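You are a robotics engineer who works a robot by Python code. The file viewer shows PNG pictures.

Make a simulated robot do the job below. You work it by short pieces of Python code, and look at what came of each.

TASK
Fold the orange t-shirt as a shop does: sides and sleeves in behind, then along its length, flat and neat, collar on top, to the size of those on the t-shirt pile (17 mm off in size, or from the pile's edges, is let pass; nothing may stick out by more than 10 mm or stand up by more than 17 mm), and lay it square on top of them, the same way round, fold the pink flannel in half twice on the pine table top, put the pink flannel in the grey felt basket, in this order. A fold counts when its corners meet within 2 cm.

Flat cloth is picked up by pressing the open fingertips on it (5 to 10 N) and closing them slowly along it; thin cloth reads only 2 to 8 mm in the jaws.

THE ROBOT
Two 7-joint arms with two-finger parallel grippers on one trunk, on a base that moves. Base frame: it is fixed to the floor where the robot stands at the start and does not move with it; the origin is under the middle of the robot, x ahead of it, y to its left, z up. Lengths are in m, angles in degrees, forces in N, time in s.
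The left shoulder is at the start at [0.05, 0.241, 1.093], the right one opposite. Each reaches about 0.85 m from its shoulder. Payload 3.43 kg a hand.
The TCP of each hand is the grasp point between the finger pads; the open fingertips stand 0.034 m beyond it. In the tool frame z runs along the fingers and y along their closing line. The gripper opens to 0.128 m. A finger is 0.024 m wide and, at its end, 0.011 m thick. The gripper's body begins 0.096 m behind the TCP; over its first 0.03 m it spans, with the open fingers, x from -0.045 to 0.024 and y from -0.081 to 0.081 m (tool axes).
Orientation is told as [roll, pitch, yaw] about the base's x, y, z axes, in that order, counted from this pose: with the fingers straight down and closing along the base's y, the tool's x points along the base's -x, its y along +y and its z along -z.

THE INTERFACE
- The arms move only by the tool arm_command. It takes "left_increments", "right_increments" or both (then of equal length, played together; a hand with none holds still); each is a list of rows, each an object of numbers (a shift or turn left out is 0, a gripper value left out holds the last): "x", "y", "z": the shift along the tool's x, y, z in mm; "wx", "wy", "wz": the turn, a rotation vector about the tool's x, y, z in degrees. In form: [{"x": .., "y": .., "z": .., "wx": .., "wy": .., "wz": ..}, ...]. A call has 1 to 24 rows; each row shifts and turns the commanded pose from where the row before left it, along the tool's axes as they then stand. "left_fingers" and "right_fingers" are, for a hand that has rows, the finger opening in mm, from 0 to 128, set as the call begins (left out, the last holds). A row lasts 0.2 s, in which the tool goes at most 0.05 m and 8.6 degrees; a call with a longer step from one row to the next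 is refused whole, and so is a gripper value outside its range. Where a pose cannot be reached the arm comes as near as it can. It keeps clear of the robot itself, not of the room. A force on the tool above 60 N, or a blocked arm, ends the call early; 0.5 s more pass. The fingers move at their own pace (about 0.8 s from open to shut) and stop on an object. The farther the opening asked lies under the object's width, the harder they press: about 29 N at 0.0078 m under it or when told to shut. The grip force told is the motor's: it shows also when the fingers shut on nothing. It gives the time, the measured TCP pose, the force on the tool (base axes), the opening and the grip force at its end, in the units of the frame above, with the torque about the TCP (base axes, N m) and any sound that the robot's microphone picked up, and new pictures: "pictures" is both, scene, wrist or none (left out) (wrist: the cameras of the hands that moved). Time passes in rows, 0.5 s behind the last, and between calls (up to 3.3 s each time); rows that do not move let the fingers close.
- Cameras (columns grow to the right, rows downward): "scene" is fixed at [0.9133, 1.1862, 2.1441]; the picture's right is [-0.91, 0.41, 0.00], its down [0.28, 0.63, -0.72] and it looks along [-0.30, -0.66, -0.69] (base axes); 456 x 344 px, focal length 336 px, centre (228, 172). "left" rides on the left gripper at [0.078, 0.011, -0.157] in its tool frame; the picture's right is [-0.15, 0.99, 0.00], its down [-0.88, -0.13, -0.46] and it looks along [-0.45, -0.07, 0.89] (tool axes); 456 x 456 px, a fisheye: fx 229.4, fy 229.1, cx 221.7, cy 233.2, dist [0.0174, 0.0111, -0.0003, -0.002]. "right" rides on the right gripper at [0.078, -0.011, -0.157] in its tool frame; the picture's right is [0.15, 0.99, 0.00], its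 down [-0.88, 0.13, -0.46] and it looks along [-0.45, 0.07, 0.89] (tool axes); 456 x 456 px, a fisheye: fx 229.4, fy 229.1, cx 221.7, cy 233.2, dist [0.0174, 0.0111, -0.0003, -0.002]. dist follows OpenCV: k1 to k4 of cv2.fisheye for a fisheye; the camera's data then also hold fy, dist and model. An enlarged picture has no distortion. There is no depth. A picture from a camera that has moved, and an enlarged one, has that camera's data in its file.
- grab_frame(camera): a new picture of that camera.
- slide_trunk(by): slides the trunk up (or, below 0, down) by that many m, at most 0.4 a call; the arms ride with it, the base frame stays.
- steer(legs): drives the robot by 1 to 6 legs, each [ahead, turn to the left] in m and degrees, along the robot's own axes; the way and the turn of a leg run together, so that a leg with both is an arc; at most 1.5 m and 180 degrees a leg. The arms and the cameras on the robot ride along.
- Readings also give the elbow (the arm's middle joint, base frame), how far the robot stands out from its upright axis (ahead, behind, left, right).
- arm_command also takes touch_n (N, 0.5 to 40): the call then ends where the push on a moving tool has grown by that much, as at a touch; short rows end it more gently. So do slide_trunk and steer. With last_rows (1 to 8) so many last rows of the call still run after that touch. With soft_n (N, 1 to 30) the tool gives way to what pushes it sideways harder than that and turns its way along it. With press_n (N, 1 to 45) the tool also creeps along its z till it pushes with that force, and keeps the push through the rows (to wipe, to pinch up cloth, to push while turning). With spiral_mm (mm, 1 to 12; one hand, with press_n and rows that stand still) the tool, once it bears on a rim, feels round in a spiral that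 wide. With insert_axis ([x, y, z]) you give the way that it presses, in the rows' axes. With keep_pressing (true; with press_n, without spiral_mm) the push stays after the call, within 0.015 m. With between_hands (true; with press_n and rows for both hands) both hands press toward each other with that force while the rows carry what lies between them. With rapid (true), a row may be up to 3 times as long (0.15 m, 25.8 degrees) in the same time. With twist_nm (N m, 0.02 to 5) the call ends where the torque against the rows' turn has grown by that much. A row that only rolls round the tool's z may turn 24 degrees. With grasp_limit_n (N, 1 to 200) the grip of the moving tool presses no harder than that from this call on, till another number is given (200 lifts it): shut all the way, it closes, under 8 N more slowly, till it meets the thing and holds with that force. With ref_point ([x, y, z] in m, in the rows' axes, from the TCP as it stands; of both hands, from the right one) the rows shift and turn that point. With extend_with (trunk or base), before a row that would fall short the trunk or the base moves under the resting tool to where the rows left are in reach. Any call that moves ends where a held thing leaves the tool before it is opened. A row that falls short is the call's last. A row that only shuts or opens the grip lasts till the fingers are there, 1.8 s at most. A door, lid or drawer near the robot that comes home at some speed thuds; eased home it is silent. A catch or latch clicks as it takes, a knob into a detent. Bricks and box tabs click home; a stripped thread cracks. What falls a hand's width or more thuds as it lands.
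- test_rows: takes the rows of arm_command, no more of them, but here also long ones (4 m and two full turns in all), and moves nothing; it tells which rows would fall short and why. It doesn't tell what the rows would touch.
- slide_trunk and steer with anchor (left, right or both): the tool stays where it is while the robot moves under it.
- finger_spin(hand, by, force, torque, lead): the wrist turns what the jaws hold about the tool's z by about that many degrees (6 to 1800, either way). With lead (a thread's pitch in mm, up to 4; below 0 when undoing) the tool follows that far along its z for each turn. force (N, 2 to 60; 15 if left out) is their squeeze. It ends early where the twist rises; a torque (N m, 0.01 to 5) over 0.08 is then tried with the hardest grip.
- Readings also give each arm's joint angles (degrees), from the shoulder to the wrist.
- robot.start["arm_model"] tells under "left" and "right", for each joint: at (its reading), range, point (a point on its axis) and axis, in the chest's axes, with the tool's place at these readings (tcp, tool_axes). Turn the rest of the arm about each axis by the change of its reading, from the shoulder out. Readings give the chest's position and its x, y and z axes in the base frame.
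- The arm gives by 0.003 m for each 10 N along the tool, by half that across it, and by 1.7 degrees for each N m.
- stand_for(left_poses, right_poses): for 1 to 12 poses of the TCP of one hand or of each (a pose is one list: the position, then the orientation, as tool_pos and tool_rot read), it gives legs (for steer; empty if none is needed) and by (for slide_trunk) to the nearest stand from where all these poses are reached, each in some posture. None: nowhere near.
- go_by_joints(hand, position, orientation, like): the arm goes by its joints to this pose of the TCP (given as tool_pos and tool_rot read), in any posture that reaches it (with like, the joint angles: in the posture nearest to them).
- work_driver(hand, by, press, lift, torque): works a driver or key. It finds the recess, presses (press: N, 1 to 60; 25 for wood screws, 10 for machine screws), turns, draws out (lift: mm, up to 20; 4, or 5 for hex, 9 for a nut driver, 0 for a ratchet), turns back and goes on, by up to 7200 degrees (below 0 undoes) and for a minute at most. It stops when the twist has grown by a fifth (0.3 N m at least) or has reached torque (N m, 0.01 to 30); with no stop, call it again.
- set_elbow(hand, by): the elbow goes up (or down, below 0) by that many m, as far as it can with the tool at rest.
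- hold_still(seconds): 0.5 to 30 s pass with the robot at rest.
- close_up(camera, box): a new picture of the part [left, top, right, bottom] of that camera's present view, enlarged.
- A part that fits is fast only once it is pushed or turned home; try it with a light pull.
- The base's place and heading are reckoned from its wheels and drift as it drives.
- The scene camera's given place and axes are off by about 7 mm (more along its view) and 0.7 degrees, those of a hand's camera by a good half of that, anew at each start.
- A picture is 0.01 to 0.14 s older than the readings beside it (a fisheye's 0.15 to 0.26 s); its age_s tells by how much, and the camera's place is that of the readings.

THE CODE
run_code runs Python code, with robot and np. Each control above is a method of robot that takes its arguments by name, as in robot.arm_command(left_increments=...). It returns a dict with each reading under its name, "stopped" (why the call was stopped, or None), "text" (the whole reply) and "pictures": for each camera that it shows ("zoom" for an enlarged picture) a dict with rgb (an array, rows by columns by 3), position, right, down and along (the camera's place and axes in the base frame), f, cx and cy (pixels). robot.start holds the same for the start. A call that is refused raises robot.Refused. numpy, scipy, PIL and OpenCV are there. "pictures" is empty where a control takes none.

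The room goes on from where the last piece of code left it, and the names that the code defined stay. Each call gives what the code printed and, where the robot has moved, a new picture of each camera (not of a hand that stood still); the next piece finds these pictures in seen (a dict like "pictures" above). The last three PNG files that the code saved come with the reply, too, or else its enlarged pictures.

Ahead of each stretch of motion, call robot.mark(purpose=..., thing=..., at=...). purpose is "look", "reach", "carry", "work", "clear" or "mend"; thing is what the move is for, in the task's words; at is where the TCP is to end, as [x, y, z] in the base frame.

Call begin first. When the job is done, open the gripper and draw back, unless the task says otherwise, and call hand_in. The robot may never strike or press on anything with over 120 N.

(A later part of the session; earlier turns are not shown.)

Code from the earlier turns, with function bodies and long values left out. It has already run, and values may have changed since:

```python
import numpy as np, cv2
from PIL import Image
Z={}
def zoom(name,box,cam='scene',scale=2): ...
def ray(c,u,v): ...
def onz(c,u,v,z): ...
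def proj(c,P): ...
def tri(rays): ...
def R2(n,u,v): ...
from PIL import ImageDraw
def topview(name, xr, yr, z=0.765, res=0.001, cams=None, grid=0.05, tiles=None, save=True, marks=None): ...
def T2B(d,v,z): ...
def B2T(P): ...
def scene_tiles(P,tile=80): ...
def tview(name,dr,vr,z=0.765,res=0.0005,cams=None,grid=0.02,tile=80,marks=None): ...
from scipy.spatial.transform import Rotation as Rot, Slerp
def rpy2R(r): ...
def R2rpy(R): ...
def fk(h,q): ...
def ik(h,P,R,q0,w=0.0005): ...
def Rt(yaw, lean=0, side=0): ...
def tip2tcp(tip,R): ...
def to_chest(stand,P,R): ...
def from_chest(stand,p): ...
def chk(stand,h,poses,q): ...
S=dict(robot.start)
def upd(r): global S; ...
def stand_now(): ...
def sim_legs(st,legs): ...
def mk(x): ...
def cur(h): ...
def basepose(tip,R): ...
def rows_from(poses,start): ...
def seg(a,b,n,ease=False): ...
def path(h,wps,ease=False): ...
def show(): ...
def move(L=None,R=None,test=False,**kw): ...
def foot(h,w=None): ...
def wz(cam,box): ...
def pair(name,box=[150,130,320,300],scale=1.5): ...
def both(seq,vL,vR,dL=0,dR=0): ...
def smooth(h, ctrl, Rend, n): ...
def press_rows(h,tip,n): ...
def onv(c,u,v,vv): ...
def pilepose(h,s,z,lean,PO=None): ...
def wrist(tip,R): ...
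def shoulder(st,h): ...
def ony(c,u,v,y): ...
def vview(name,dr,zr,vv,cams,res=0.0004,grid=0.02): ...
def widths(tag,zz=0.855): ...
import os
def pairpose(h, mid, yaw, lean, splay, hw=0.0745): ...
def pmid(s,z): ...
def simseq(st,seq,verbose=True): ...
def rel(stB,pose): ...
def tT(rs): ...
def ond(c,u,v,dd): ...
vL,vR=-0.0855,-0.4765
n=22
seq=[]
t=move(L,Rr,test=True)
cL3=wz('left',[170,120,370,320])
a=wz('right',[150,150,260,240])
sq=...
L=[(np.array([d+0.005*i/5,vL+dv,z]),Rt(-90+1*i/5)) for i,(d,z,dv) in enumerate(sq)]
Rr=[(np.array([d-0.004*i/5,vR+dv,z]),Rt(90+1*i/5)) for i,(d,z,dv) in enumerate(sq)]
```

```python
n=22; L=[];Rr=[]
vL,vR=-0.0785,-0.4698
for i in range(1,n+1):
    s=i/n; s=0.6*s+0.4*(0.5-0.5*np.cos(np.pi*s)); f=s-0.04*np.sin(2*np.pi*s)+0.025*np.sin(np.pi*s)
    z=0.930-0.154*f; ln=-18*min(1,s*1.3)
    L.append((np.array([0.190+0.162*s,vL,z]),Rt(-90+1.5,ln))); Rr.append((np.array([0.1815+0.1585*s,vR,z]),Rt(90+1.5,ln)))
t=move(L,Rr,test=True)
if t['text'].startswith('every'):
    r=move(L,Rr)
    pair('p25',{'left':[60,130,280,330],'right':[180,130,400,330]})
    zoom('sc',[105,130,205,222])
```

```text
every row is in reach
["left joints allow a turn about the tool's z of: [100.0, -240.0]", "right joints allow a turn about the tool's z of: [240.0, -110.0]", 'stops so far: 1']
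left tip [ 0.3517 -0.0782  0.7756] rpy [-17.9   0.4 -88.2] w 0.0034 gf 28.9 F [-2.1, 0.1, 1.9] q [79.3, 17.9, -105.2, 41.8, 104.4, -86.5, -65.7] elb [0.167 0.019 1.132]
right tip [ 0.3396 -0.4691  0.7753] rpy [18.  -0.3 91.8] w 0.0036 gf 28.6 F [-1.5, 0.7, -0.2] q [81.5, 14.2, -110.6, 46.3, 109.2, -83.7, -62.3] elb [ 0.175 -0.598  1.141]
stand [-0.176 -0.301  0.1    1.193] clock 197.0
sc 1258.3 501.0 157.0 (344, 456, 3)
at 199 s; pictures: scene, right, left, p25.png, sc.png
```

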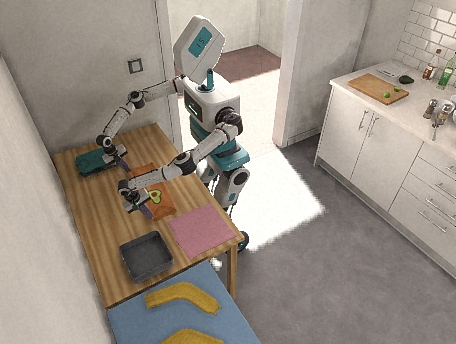

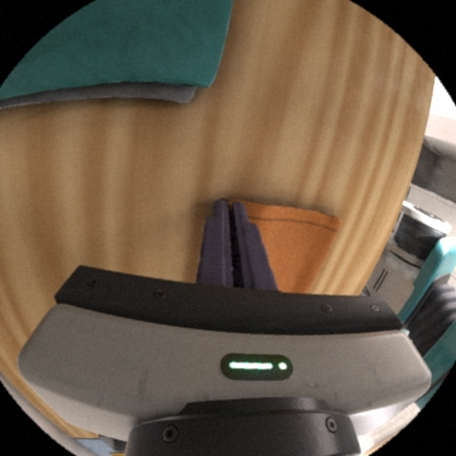

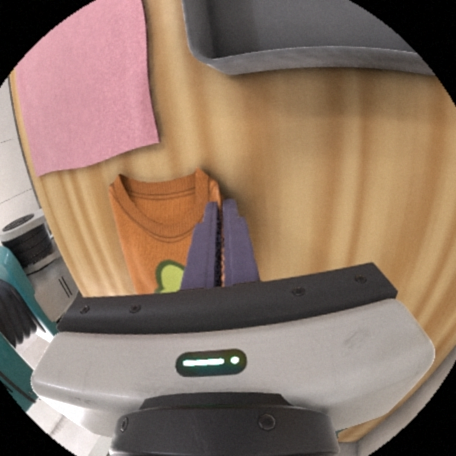

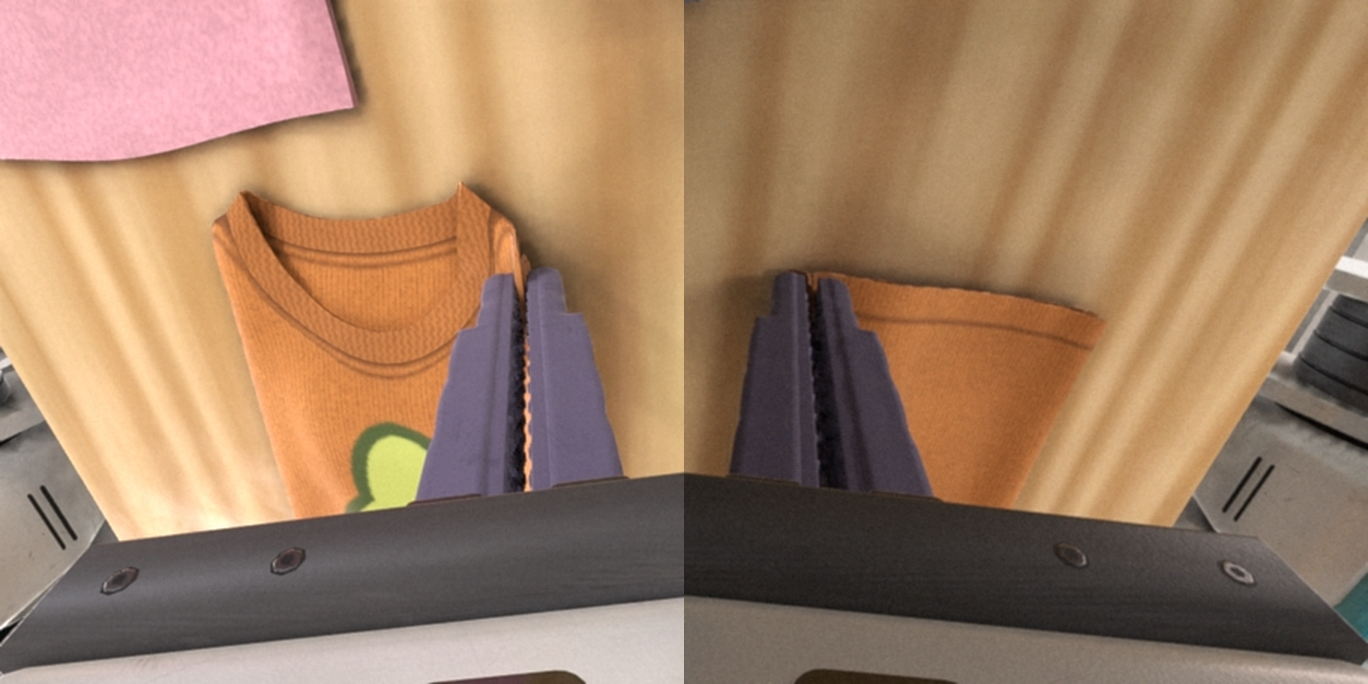

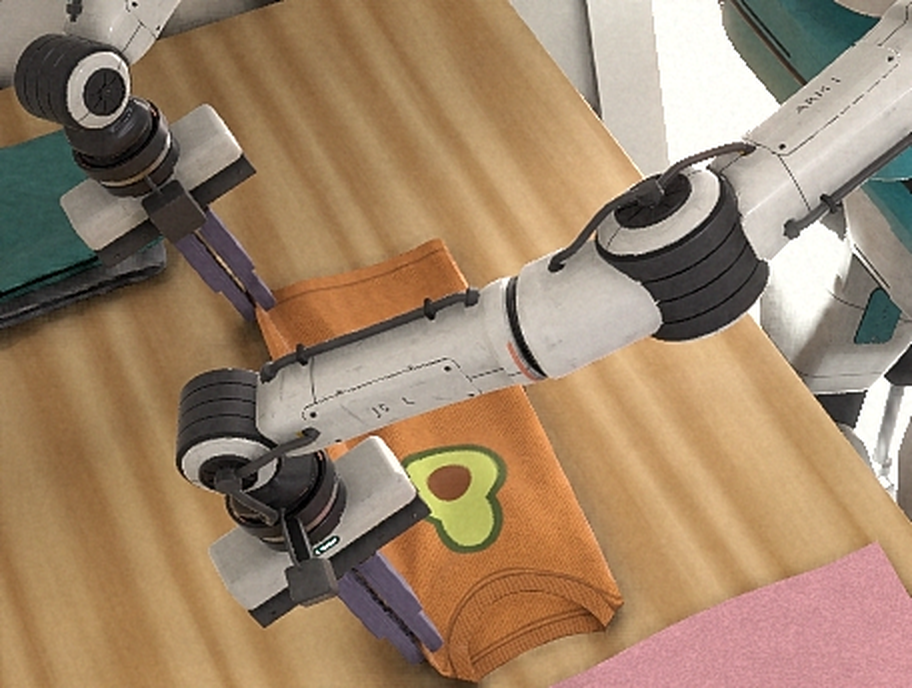

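```python
for z in(0.766,0.772):
    print(z,'hem fold1',B2T(onz(Z['p25right'],(1105-684)/1.5,321/1.5,z)),B2T(onz(Z['p25right'],(1013-684)/1.5,505/1.5,z)),'sh fold1',B2T(onz(Z['p25left'],213/1.5,224/1.5,z)),B2T(onz(Z['p25left'],290/1.5,500/1.5,z)),'neck',B2T(onz(Z['p25left'],243/1.5,191/1.5,z)),B2T(onz(Z['p25left'],461/1.5,183/1.5,z)))
a,_=tview('wR',(0.15,0.39),(-0.52,-0.30),z=0.770,res=0.0004,cams=[Z['p25right']],grid=0.02);
b,_=tview('wL',(0.15,0.39),(-0.26,-0.0),z=0.770,res=0.0004,cams=[Z['p25left']],grid=0.02);
Image.fromarray(np.hstack([np.array(Image.open('wL.png')),np.array(Image.open('wR.png'))])).save('both.png'); os.remove('wL.png'); os.remove('wR.png')
```

```text
0.766 hem fold1 [ 0.17511633 -0.46579512  0.766     ] [ 0.17869072 -0.34489782  0.766     ] sh fold1 [ 0.21187391 -0.04802663  0.766     ] [ 0.19487359 -0.2032546   0.766     ] neck [ 0.23348134 -0.03522675  0.766     ] [ 0.32942054 -0.03708755  0.766     ]
0.772 hem fold1 [ 0.18294512 -0.46838502  0.772     ] [ 0.18640392 -0.35139733  0.772     ] sh fold1 [ 0.21841738 -0.04652267  0.772     ] [ 0.2019574  -0.19681682  0.772     ] neck [ 0.23933802 -0.03412963  0.772     ] [ 0.33222787 -0.03593129  0.772     ]
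at 199 s; pictures: both.png
```

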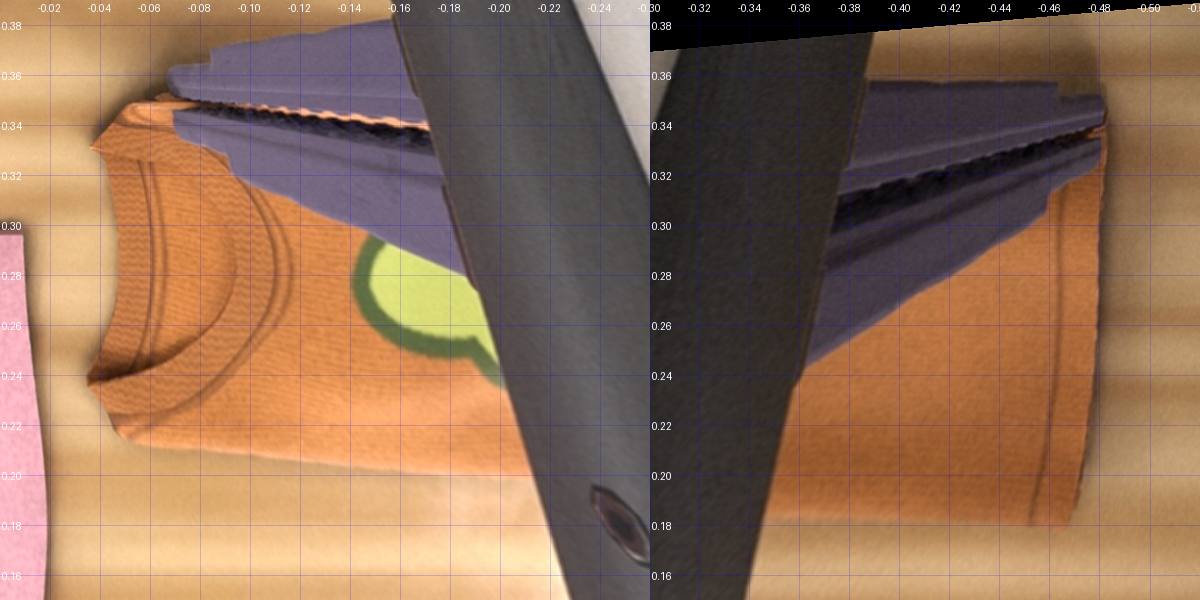

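```python
L=path('left',[((0.372,-0.0795,0.777),Rt(-90+3.5,-12),5)],ease=True); Rr=path('right',[((0.345,-0.470,0.776),Rt(90+3.5,-14),5)],ease=True)
t=move(L,Rr,test=True)
if t['text'].startswith('every'):
    r=move(L,Rr)
    pair('p25',{'left':[60,130,280,330],'right':[180,130,400,330]})
    a,_=tview('wR',(0.15,0.41),(-0.52,-0.30),z=0.770,res=0.0004,cams=[Z['p25right']],grid=0.02);
    b,_=tview('wL',(0.15,0.41),(-0.26,-0.0),z=0.770,res=0.0004,cams=[Z['p25left']],grid=0.02);
    Image.fromarray(np.hstack([np.array(Image.open('wL.png')),np.array(Image.open('wR.png'))])).save('both.png'); os.remove('wL.png'); os.remove('wR.png')
    zoom('sc',[105,130,205,222])
```

```text
every row is in reach
["left joints allow a turn about the tool's z of: [110.0, -240.0]", "right joints allow a turn about the tool's z of: [240.0, -110.0]", 'stops so far: 1']
left tip [ 0.372  -0.0796  0.7774] rpy [-12.1   0.8 -86.7] w 0.0034 gf 29.3 F [-0.9, -0.9, 1.6] q [80.4, 19.7, -105.1, 46.2, 101.6, -81.5, -61.5] elb [0.166 0.029 1.139]
right tip [ 0.3452 -0.4701  0.7762] rpy [14.  -1.  93.3] w 0.0036 gf 29.1 F [-1.5, 0.4, 0.4] q [83.7, 17.2, -112.7, 53.3, 108.6, -78.3, -60.7] elb [ 0.173 -0.615  1.153]
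stand [-0.176 -0.301  0.1    1.194] clock 200.5
sc 1258.3 501.0 157.0 (344, 456, 3)
at 201 s; pictures: scene, right, left, p25.png, both.png, sc.png
```

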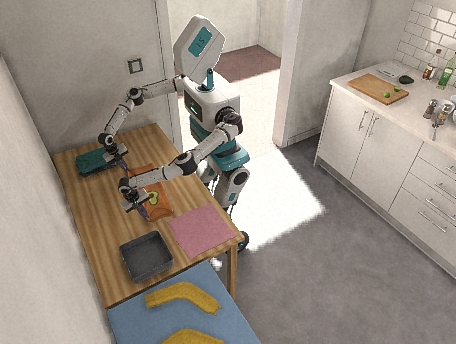

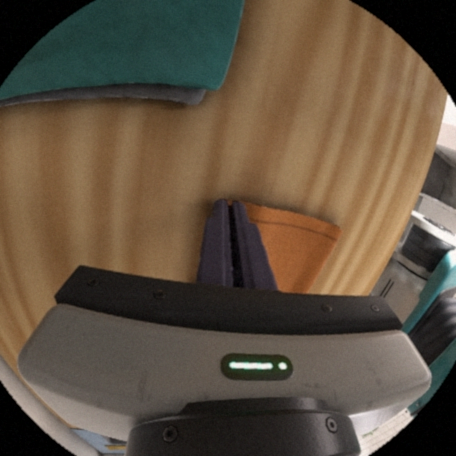

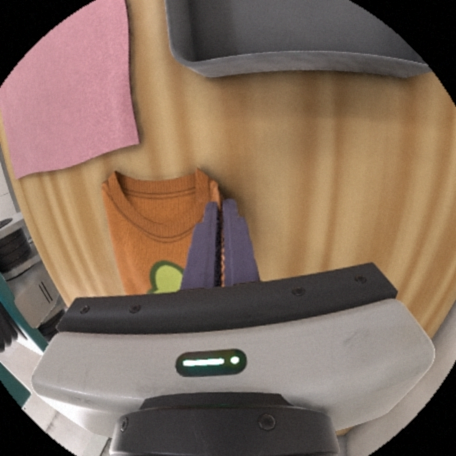

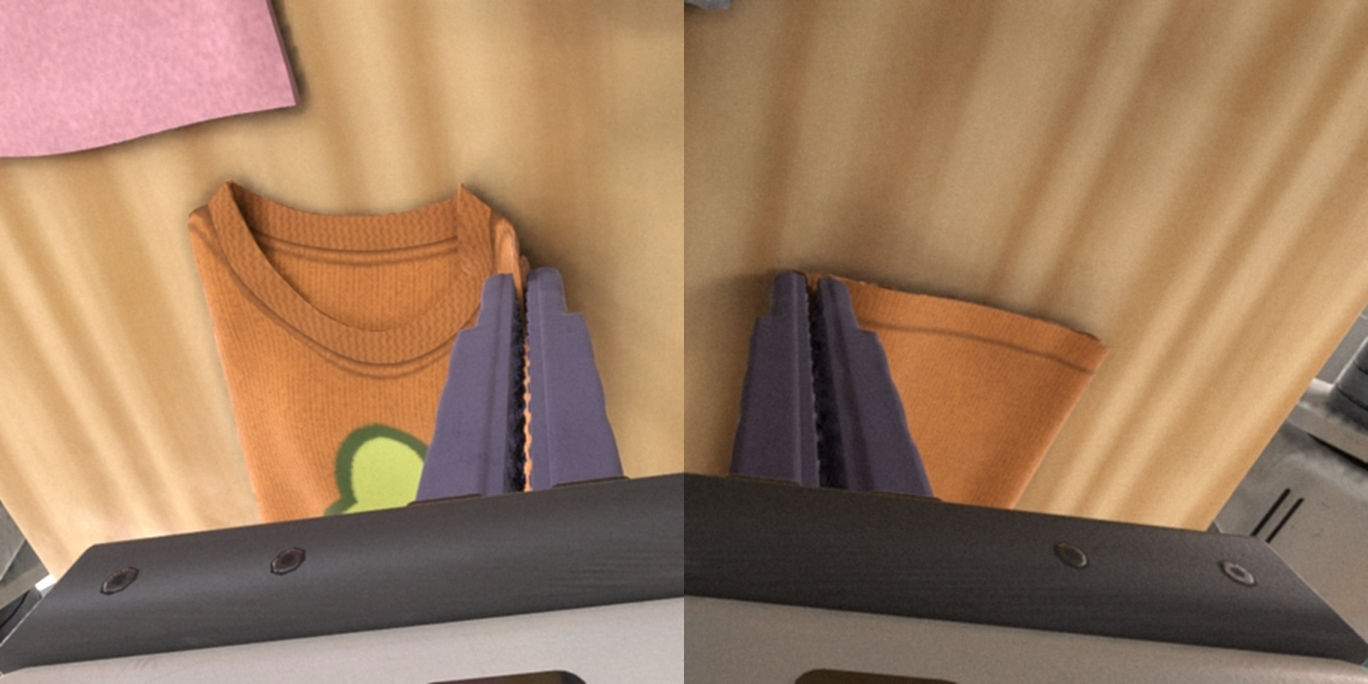

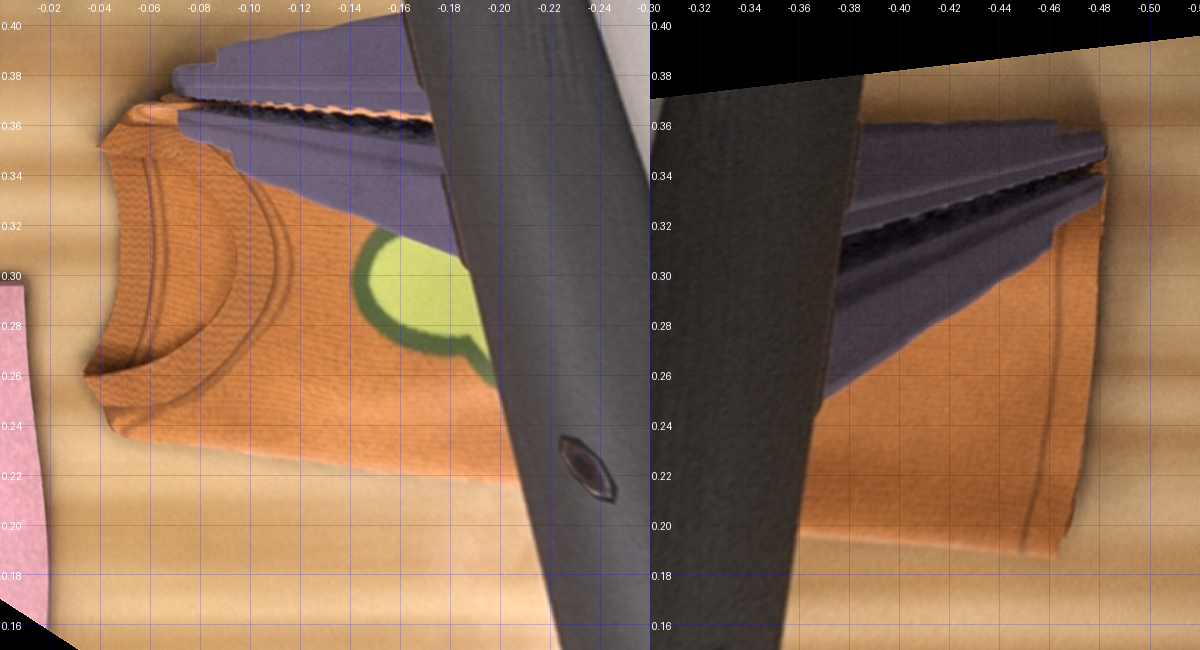

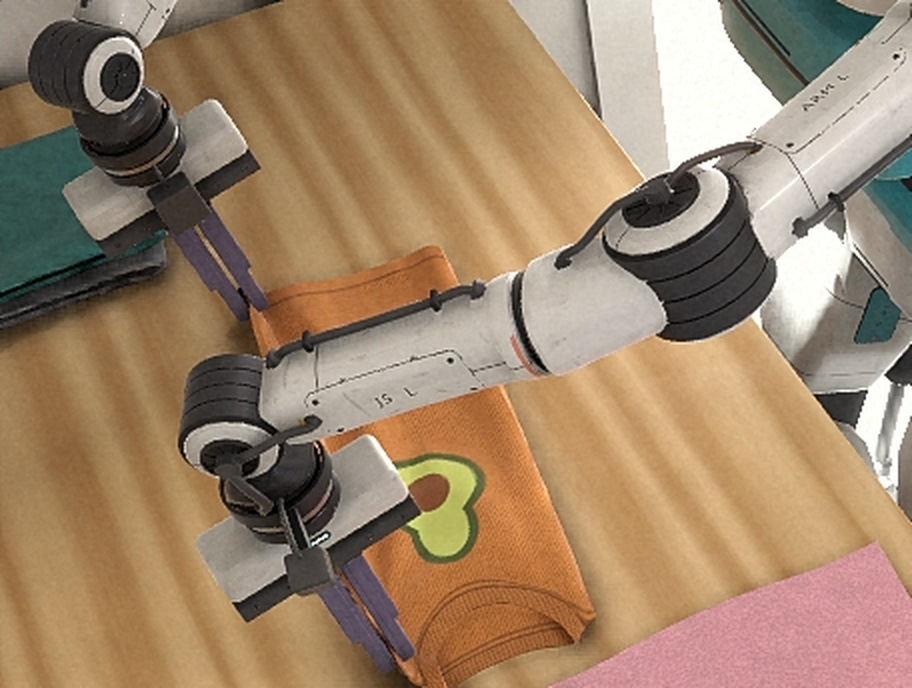

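```python
show()
```

```text
left tip [ 0.372  -0.0796  0.7774] rpy [-12.1   0.8 -86.7] w 0.0034 gf 29.3 F [-0.9, -0.9, 1.6] q [80.4, 19.7, -105.1, 46.2, 101.6, -81.5, -61.5] elb [0.166 0.029 1.139]
right tip [ 0.3452 -0.4701  0.7762] rpy [14.  -1.  93.3] w 0.0036 gf 29.1 F [-1.5, 0.4, 0.4] q [83.7, 17.2, -112.7, 53.3, 108.6, -78.3, -60.7] elb [ 0.173 -0.615  1.153]
stand [-0.176 -0.301  0.1    1.194] clock 200.5
at 201 s; pictures: none, as the robot has not moved
```

```python
raw,cams=tview('a',(0.10,0.50),(-0.56,0.06),z=0.770,res=0.0007)
r=robot.grab_frame(camera='scene'); im=Image.fromarray(r['pictures']['scene']['rgb']); im.resize((912,688),Image.LANCZOS).save('b.png')
pair('c',[0,0,456,456])
```

```text
at 201 s; pictures: a.png, b.png, c.png
```

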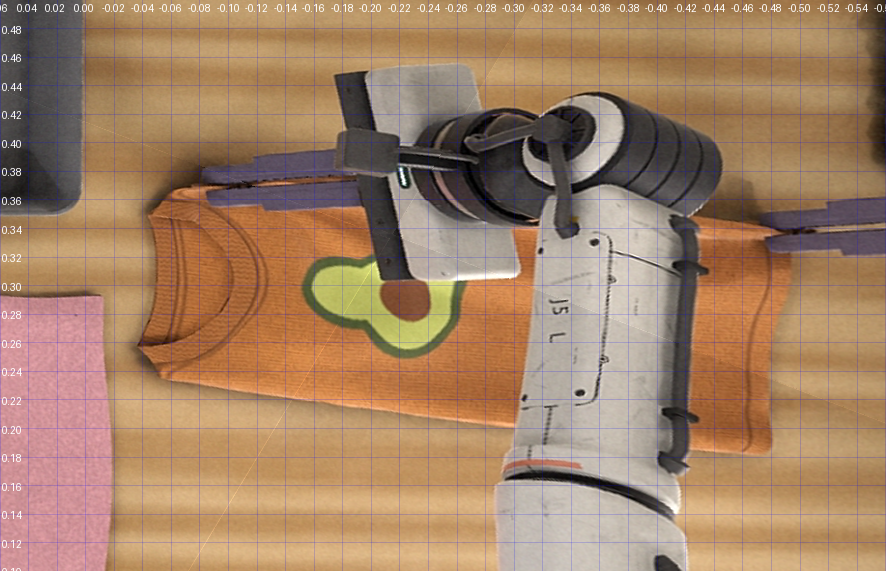

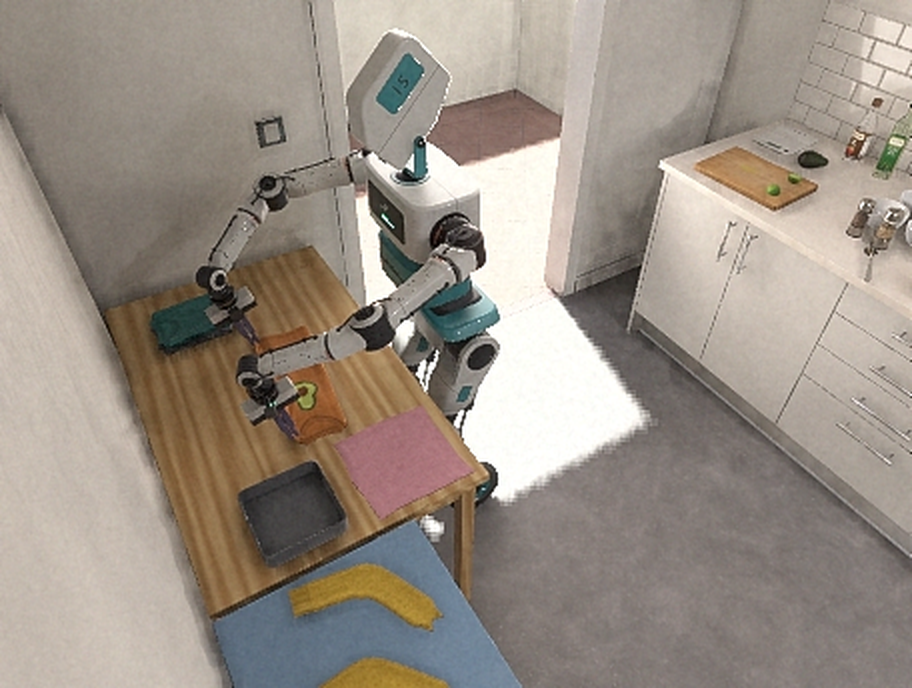

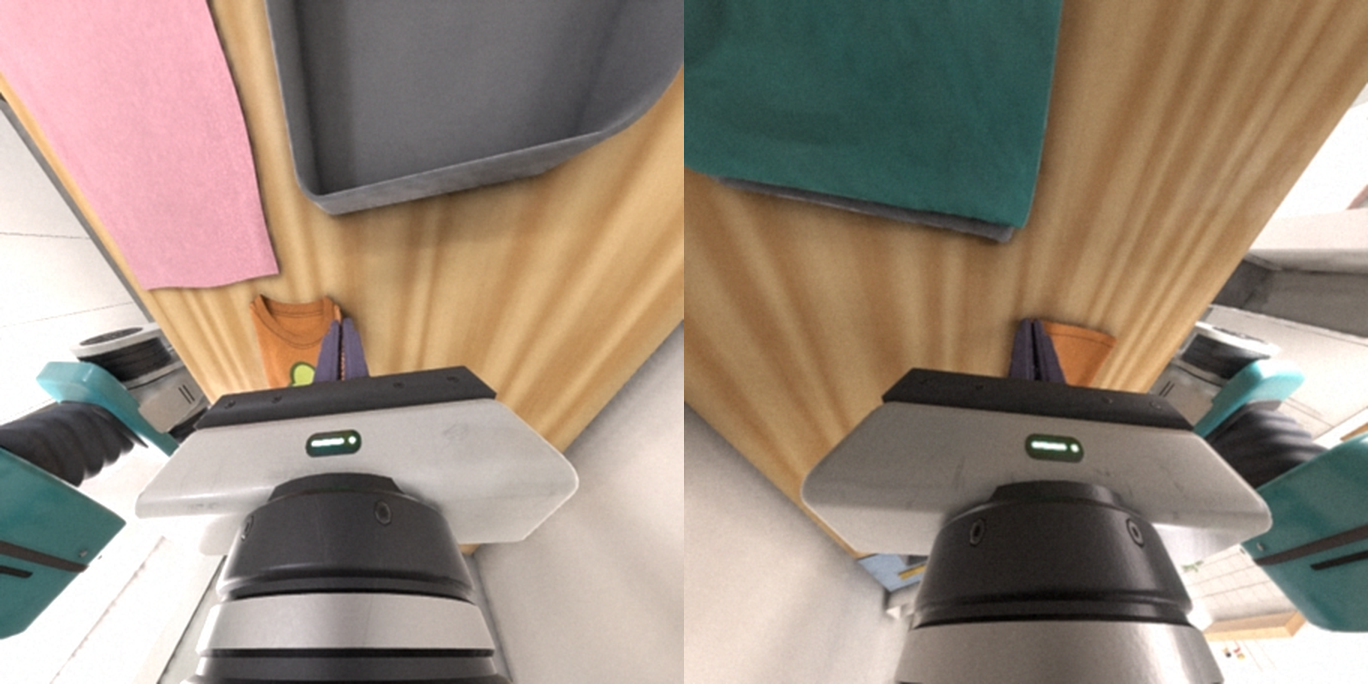

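```python
import time
def pp(h,mid,yaw,lean,spl,hw=0.036):
    sg=1 if h=='left' else -1
    sp=spl[0] if h=='left' else spl[1]
    Rz=Rot.from_euler('z',yaw,degrees=True).as_matrix()
    Rl=Rot.from_euler('y',-lean,degrees=True).as_matrix()
    R=Rz@Rl@Rt(-90*sg,0,-sg*sp)
    return np.array(mid)+Rz@np.array([0,sg*(hw-0.015*np.sin(np.radians(sp))),0]),R
def wd(st,h,pose): return np.linalg.norm(wrist(*pose)-shoulder(st,h))
q=np.array(S['left_joint angles']);q[3]=2;p,r,pts=fk('left',q);print('max wrist reach',np.linalg.norm(pts[5]-pts[1]))
for spl in[(13,13),(17,9),(20,5)]:
  for v0 in[-0.301,-0.34,-0.38,-0.42,-0.46]:
    out=[]
    for lean in[45,55,65,75]:
        best=min((max(wd((-0.178,v0,hd,zc),h,pp(h,pmid(0.23,0.995),3,lean,spl)) for h in['left','right']),hd,zc) for hd in range(-30,0) for zc in[1.10,1.13,1.16,1.194])
        out.append('L%d %.3f hd%d z%.2f'%((lean,)+best))
    # pinch
    bp=min((max(wd((-0.178,v0,hd,1.13),h,pp(h,(0.290,-0.268,z),95,0,spl)) for h in['left','right'] for z in(0.76,1.02)),hd) for hd in (0,))
    print(spl,v0,' | '.join(out),'pinch',np.round(bp,3))
```

```text
max wrist reach 0.6106196972397392
(13, 13) -0.301 L45 0.660 hd-18 z1.19 | L55 0.637 hd-19 z1.16 | L65 0.618 hd-20 z1.10 | L75 0.607 hd-21 z1.10 pinch [0.604 0.   ]
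(13, 13) -0.34 L45 0.642 hd-16 z1.19 | L55 0.617 hd-17 z1.16 | L65 0.597 hd-18 z1.10 | L75 0.587 hd-19 z1.10 pinch [0.623 0.   ]
(13, 13) -0.38 L45 0.624 hd-14 z1.19 | L55 0.598 hd-15 z1.16 | L65 0.578 hd-16 z1.10 | L75 0.568 hd-16 z1.10 pinch [0.644 0.   ]
(13, 13) -0.42 L45 0.608 hd-12 z1.19 | L55 0.582 hd-13 z1.16 | L65 0.563 hd-14 z1.10 | L75 0.550 hd-14 z1.10 pinch [0.668 0.   ]
(13, 13) -0.46 L45 0.594 hd-10 z1.19 | L55 0.569 hd-11 z1.16 | L65 0.548 hd-11 z1.10 | L75 0.536 hd-12 z1.10 pinch [0.692 0.   ]
(17, 9) -0.301 L45 0.650 hd-18 z1.19 | L55 0.626 hd-19 z1.13 | L65 0.607 hd-20 z1.10 | L75 0.597 hd-21 z1.10 pinch [0.589 0.   ]
(17, 9) -0.34 L45 0.632 hd-16 z1.19 | L55 0.607 hd-17 z1.13 | L65 0.588 hd-18 z1.10 | L75 0.578 hd-19 z1.10 pinch [0.609 0.   ]
(17, 9) -0.38 L45 0.615 hd-14 z1.19 | L55 0.590 hd-15 z1.16 | L65 0.571 hd-16 z1.10 | L75 0.559 hd-16 z1.10 pinch [0.631 0.   ]
(17, 9) -0.42 L45 0.601 hd-12 z1.19 | L55 0.576 hd-13 z1.16 | L65 0.556 hd-13 z1.10 | L75 0.543 hd-14 z1.10 pinch [0.654 0.   ]
(17, 9) -0.46 L45 0.590 hd-10 z1.19 | L55 0.563 hd-10 z1.13 | L65 0.542 hd-11 z1.10 | L75 0.530 hd-11 z1.10 pinch [0.679 0.   ]
(20, 5) -0.301 L45 0.643 hd-18 z1.16 | L55 0.619 hd-19 z1.13 | L65 0.600 hd-20 z1.10 | L75 0.589 hd-21 z1.10 pinch [0.574 0.   ]
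(20, 5) -0.34 L45 0.626 hd-16 z1.16 | L55 0.601 hd-17 z1.13 | L65 0.581 hd-18 z1.10 | L75 0.571 hd-19 z1.10 pinch [0.594 0.   ]
(20, 5) -0.38 L45 0.610 hd-14 z1.19 | L55 0.584 hd-15 z1.16 | L65 0.566 hd-16 z1.10 | L75 0.553 hd-16 z1.10 pinch [0.617 0.   ]
(20, 5) -0.42 L45 0.597 hd-12 z1.19 | L55 0.572 hd-13 z1.16 | L65 0.551 hd-13 z1.10 | L75 0.538 hd-14 z1.10 pinch [0.641 0.   ]
(20, 5) -0.46 L45 0.587 hd-9 z1.16 | L55 0.559 hd-10 z1.13 | L65 0.538 hd-11 z1.10 | L75 0.526 hd-11 z1.10 pinch [0.666 0.   ]
at 201 s; pictures: none, as the robot has not moved
```

```python
z=zoom('body',[150,60,290,270],scale=2)
im=Image.open('body.png'); d=ImageDraw.Draw(im)
st=stand_now()
for zc in np.arange(0.2,1.25,0.1):
    for a,col in[(0,'red'),(0.176,'yellow')]:
        P=T2B(st[0]+a,st[1],zc); uv=proj(z,np.array([P]))[0]*2
        d.ellipse([uv[0]-3,uv[1]-3,uv[0]+3,uv[1]+3],fill=col); d.text((uv[0]+5,uv[1]-5),'%.1f'%zc,fill=col)
im.save('body.png')
print(robot.start['text'][:1500])
```

```text
body 551.3 241.1 183.5 (344, 456, 3)
clock: 0.0
left_tool_pos: [0.3929, 0.1988, 1.0774]
left_tool_rot: [-0.1, 0.1, 0.0]
left_contact_force: [0.0, 0.0, 0.0]
left_torque: [0.0, 0.0, 0.0]
left_gripper_width: 0.128
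left_grip_force: 0.1
left_joint angles: [136.3, 43.2, -107.6, 103.3, 125.4, -97.6, 57.3]
left_elbow: [0.22, 0.439, 1.262]
right_tool_pos: [0.4185, -0.138, 0.9974]
right_tool_rot: [0.1, 0.0, -0.2]
right_contact_force: [0.0, 0.0, 0.0]
right_torque: [0.0, 0.0, 0.0]
right_gripper_width: 0.128
right_grip_force: 0.1
right_joint angles: [112.2, 36.2, -91.7, 103.9, -69.8, 96.6, -111.2]
right_elbow: [0.293, -0.408, 1.192]
trunk travel left (down, up): [-0.265, 0.136]
robot x, y, heading: [0.0033, 0.0003, -0.1]
stands out: [0.46, 0.28, 0.51, 0.47]
chest position: [0.0, -0.0, 1.0934]
chest axes: [[1.0, 0.0, 0.0], [0.0, 1.0, 0.0], [0.0, 0.0, 1.0]]
at 201 s; pictures: body.png
```

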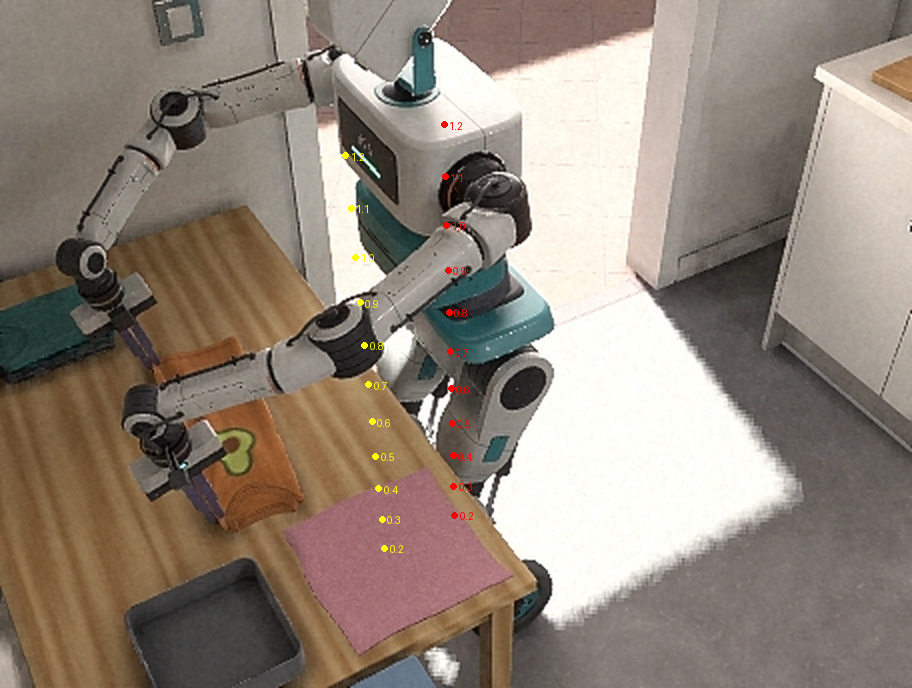

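```python
import os,glob
fs=sorted(glob.glob('*.png'),key=os.path.getmtime); print([(f,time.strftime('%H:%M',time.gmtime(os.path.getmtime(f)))) for f in fs]); print(os.getcwd()); print(list(Z.keys()))
```

```text
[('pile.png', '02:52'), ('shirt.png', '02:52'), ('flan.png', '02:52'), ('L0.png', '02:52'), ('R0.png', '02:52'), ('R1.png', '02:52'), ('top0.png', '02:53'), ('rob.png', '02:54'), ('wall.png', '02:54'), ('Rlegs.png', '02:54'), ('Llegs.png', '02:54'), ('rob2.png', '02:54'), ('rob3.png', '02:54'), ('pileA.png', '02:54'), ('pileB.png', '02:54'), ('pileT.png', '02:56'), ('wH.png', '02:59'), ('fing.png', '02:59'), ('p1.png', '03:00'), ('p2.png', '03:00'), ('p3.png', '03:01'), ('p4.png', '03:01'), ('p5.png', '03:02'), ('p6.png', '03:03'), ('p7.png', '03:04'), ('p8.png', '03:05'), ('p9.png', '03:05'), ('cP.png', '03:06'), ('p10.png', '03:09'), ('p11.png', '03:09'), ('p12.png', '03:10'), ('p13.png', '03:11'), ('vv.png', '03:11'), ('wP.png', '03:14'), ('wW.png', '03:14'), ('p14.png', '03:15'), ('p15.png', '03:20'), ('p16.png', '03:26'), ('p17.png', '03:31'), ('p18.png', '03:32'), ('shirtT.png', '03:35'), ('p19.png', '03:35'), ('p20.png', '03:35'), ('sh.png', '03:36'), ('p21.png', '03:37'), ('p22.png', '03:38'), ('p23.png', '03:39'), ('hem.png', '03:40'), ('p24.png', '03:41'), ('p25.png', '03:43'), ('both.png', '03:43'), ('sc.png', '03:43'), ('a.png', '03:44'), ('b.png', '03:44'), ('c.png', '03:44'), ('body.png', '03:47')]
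/workdir/runs/start0
['pile', 'shirt', 'flan', 'L0', 'R0', 'R1', 'rob', 'wall', 'Rlegs', 'Llegs', 'rob2', 'rob3', 'pileA', 'pileB', 'cR', 'cL', 'cP', 'cH', 'cR2', 'cL2', 'fleft', 'fright', 'p1left', 'p1right', 'p2left', 'p2right', 'sc', 'p3left', 'p3right', 'p4left', 'p4right', 'p5left', 'p5right', 'p6left', 'p6right', 'p7left', 'p7right', 'p8left', 'p8right', 'p9left', 'p9right', 'cP2', 'cPc', 'p10left', 'p10right', 'p11left', 'p11right', 'p12left', 'p12right', 'p13left', 'p13right', 'p14left', 'p14right', 'a', 'b', 's', 'p15left', 'p15right', 'p16left', 'p16right', 'p17left', 'p17right', 'p18left', 'p18right', 'p19left', 'p19right', 'p20left', 'p20right', 'p21left', 'p21right', 'p22left', 'p22right', 'p23left', 'p23right', 'p24left', 'p24right', 'p25left', 'p25right', 'cleft', 'cright', 'body']
at 201 s; pictures: none, as the robot has not moved
```

View /workdir/runs/start0/top0.png

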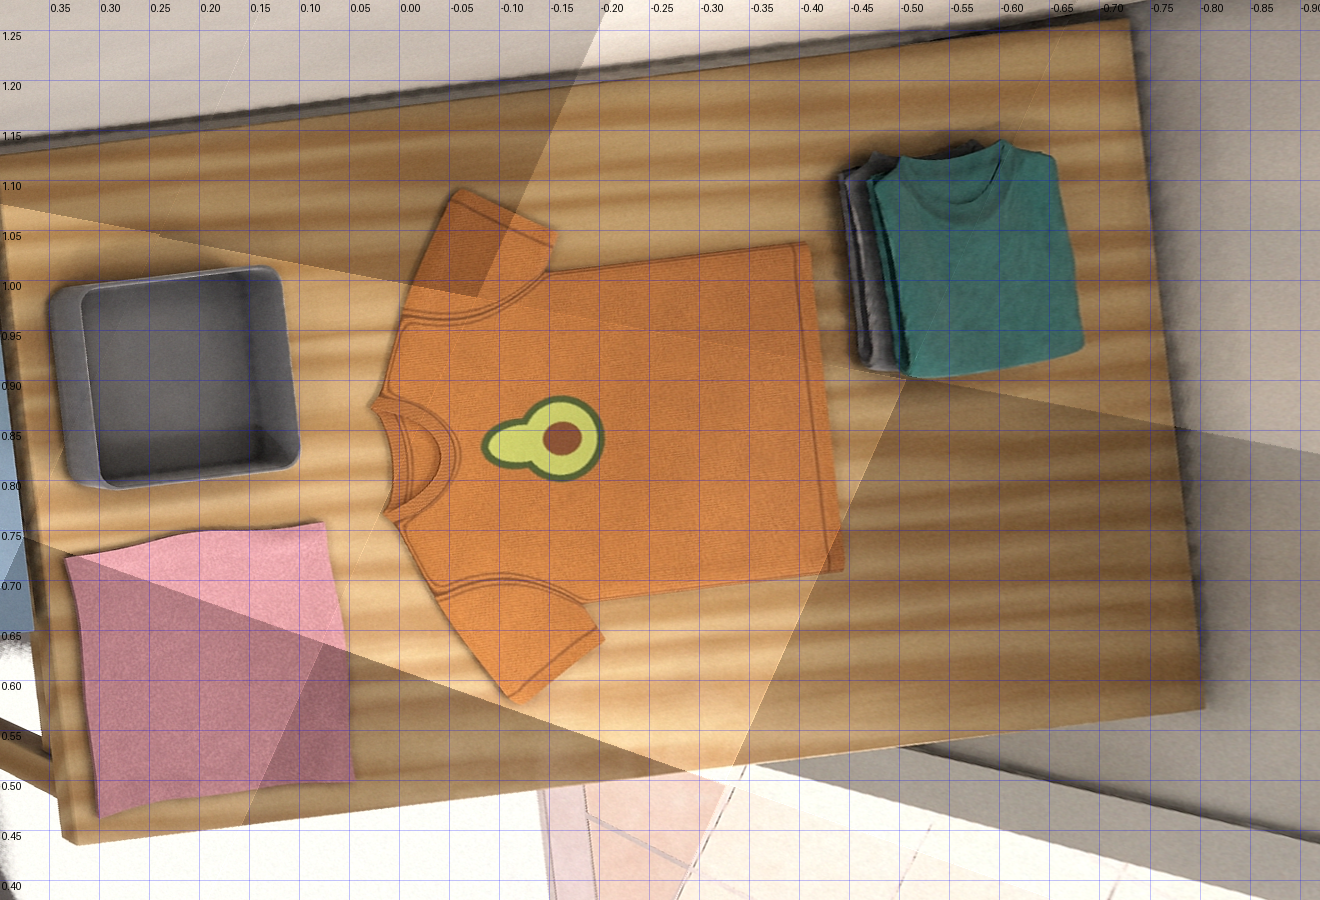

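View /workdir/runs/start0/pileT.png

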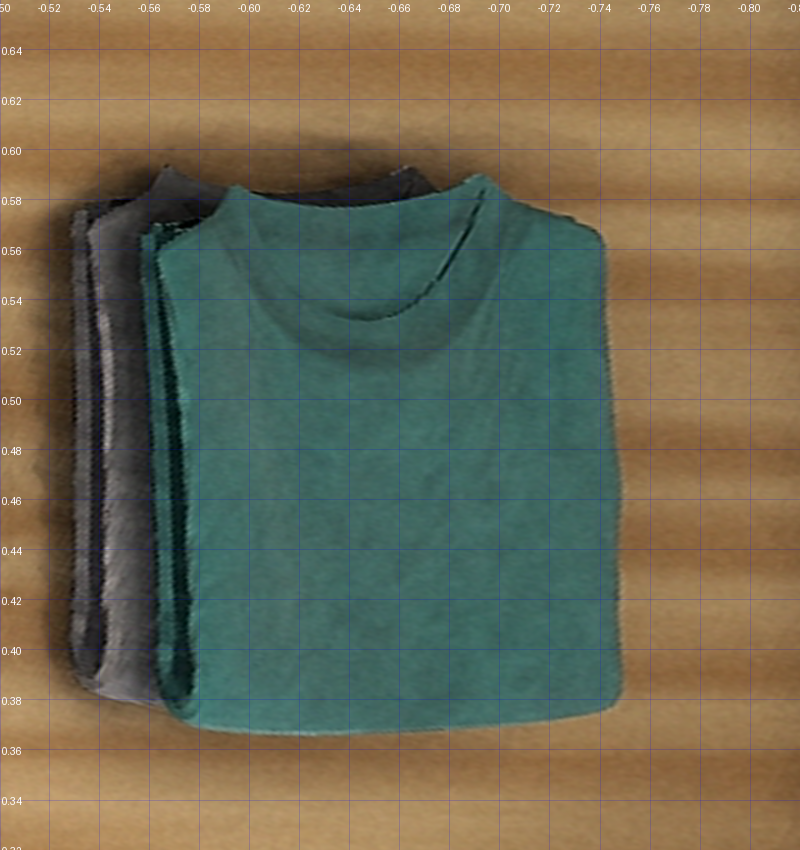

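View /workdir/runs/start0/vv.png

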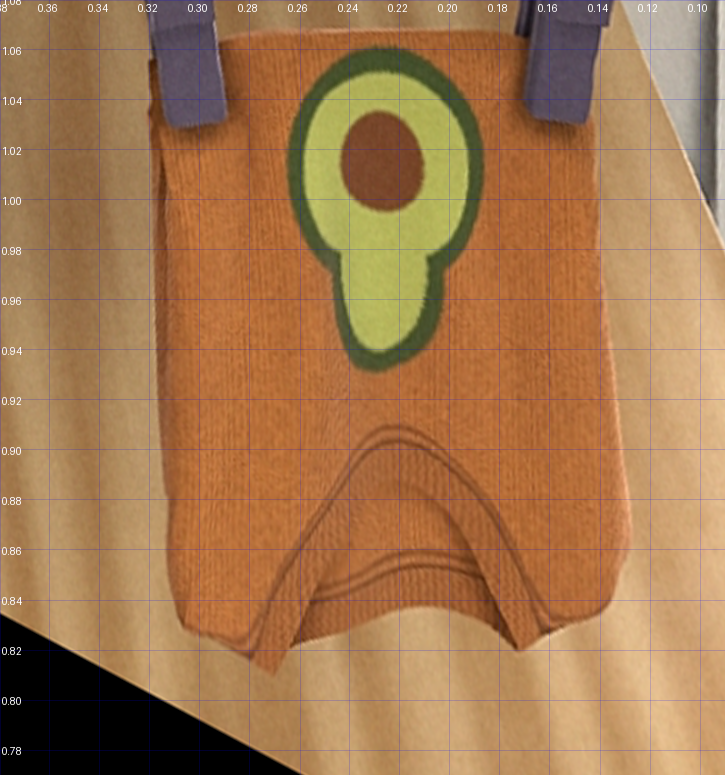

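View /workdir/runs/start0/p13.png

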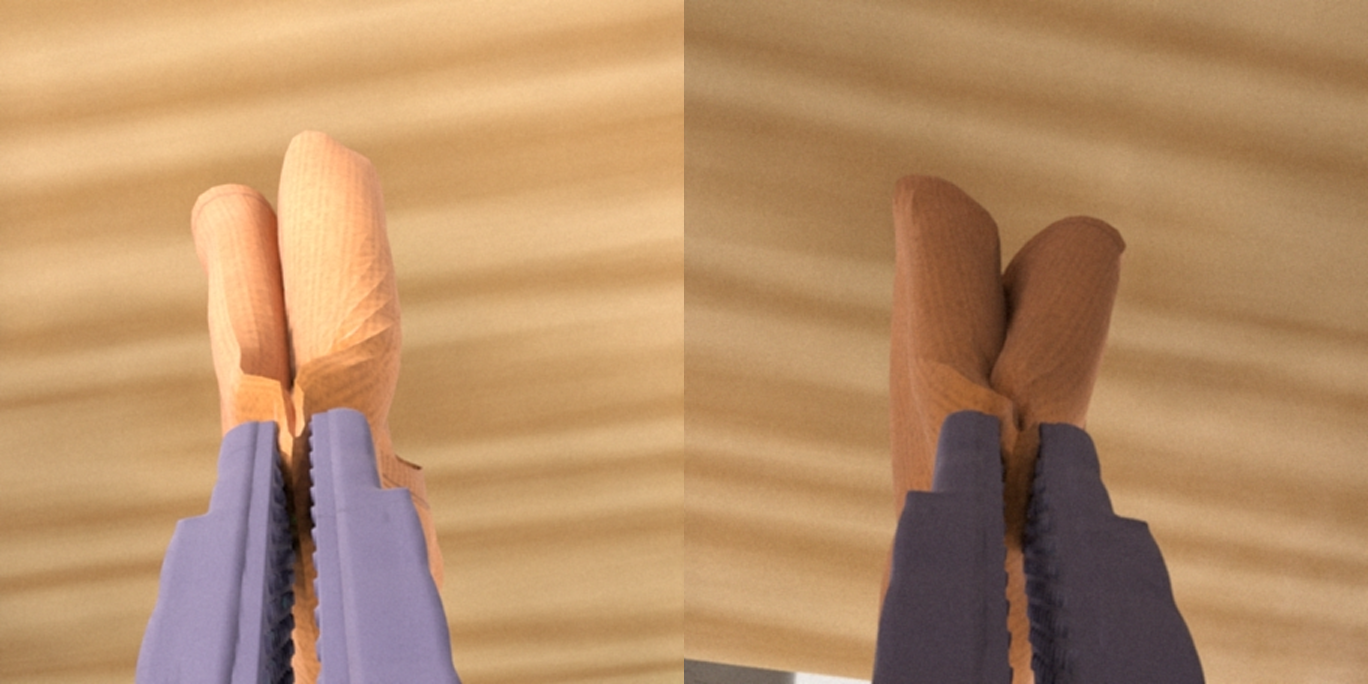

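```python
tL,RL=cur('left'); tR,RR=cur('right')
e=np.array([np.cos(np.radians(-5)),np.sin(np.radians(-5)),0])
L=[(tL+e*0.002*i+np.array([0,0,0.002*i]),RL) for i in range(1,6)]
R=[(tR+e*0.002*i+np.array([0,0,0.002*i]),RR) for i in range(1,6)]
L+=seg(L[-1],(L[-1][0]+e*0.004+np.array([0,0,0.035]),RL),2); R+=seg(R[-1],(R[-1][0]+e*0.004+np.array([0,0,0.035]),RR),2)
L+=seg(L[-1],(np.array([0.345,-0.105,0.885]),Rt(-62,-2)),4); R+=seg(R[-1],(np.array([0.35,-0.445,0.885]),Rt(118,-3)),4)
move(L,R,test=True)
robot.mark(purpose='clear',thing='orange t-shirt',at=basepose(*L[-1])[0])
r=move(L,R,left_fingers=44,right_fingers=44)
raw,cams=tview('a',(0.10,0.50),(-0.56,0.06),z=0.770,res=0.0007)
cl=wz('left',[60,60,400,400]); cr=wz('right',[60,60,400,400])
tview('b',(0.14,0.46),(-0.30,0.04),z=0.770,res=0.0005,cams=[cl]); tview('c',(0.14,0.46),(-0.56,-0.22),z=0.770,res=0.0005,cams=[cr])
```

```text
every row is in reach
["left joints allow a turn about the tool's z of: [150.0, -190.0]", "right joints allow a turn about the tool's z of: [250.0, -100.0]", 'stops so far: 1']
left tip [ 0.3456 -0.1043  0.8847] rpy [ -1.7   0.7 -61.9] w 0.0436 gf 0.0 F [0.5, 0.2, 0.9] q [95.9, 33.9, -106.1, 82.6, 98.1, -79.1, -14.9] elb [0.14  0.099 1.215]
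right tip [ 0.35   -0.4456  0.885 ] rpy [  2.8  -1.  118.3] w 0.0436 gf 0.0 F [-0.6, 0.3, 0.6] q [98.1, 24.9, -110.3, 77.5, 103.2, -77.6, -68.8] elb [ 0.161 -0.654  1.227]
stand [-0.176 -0.301  0.1    1.193] clock 203.2
at 203 s; pictures: scene, right, left, a.png, b.png, c.png
```

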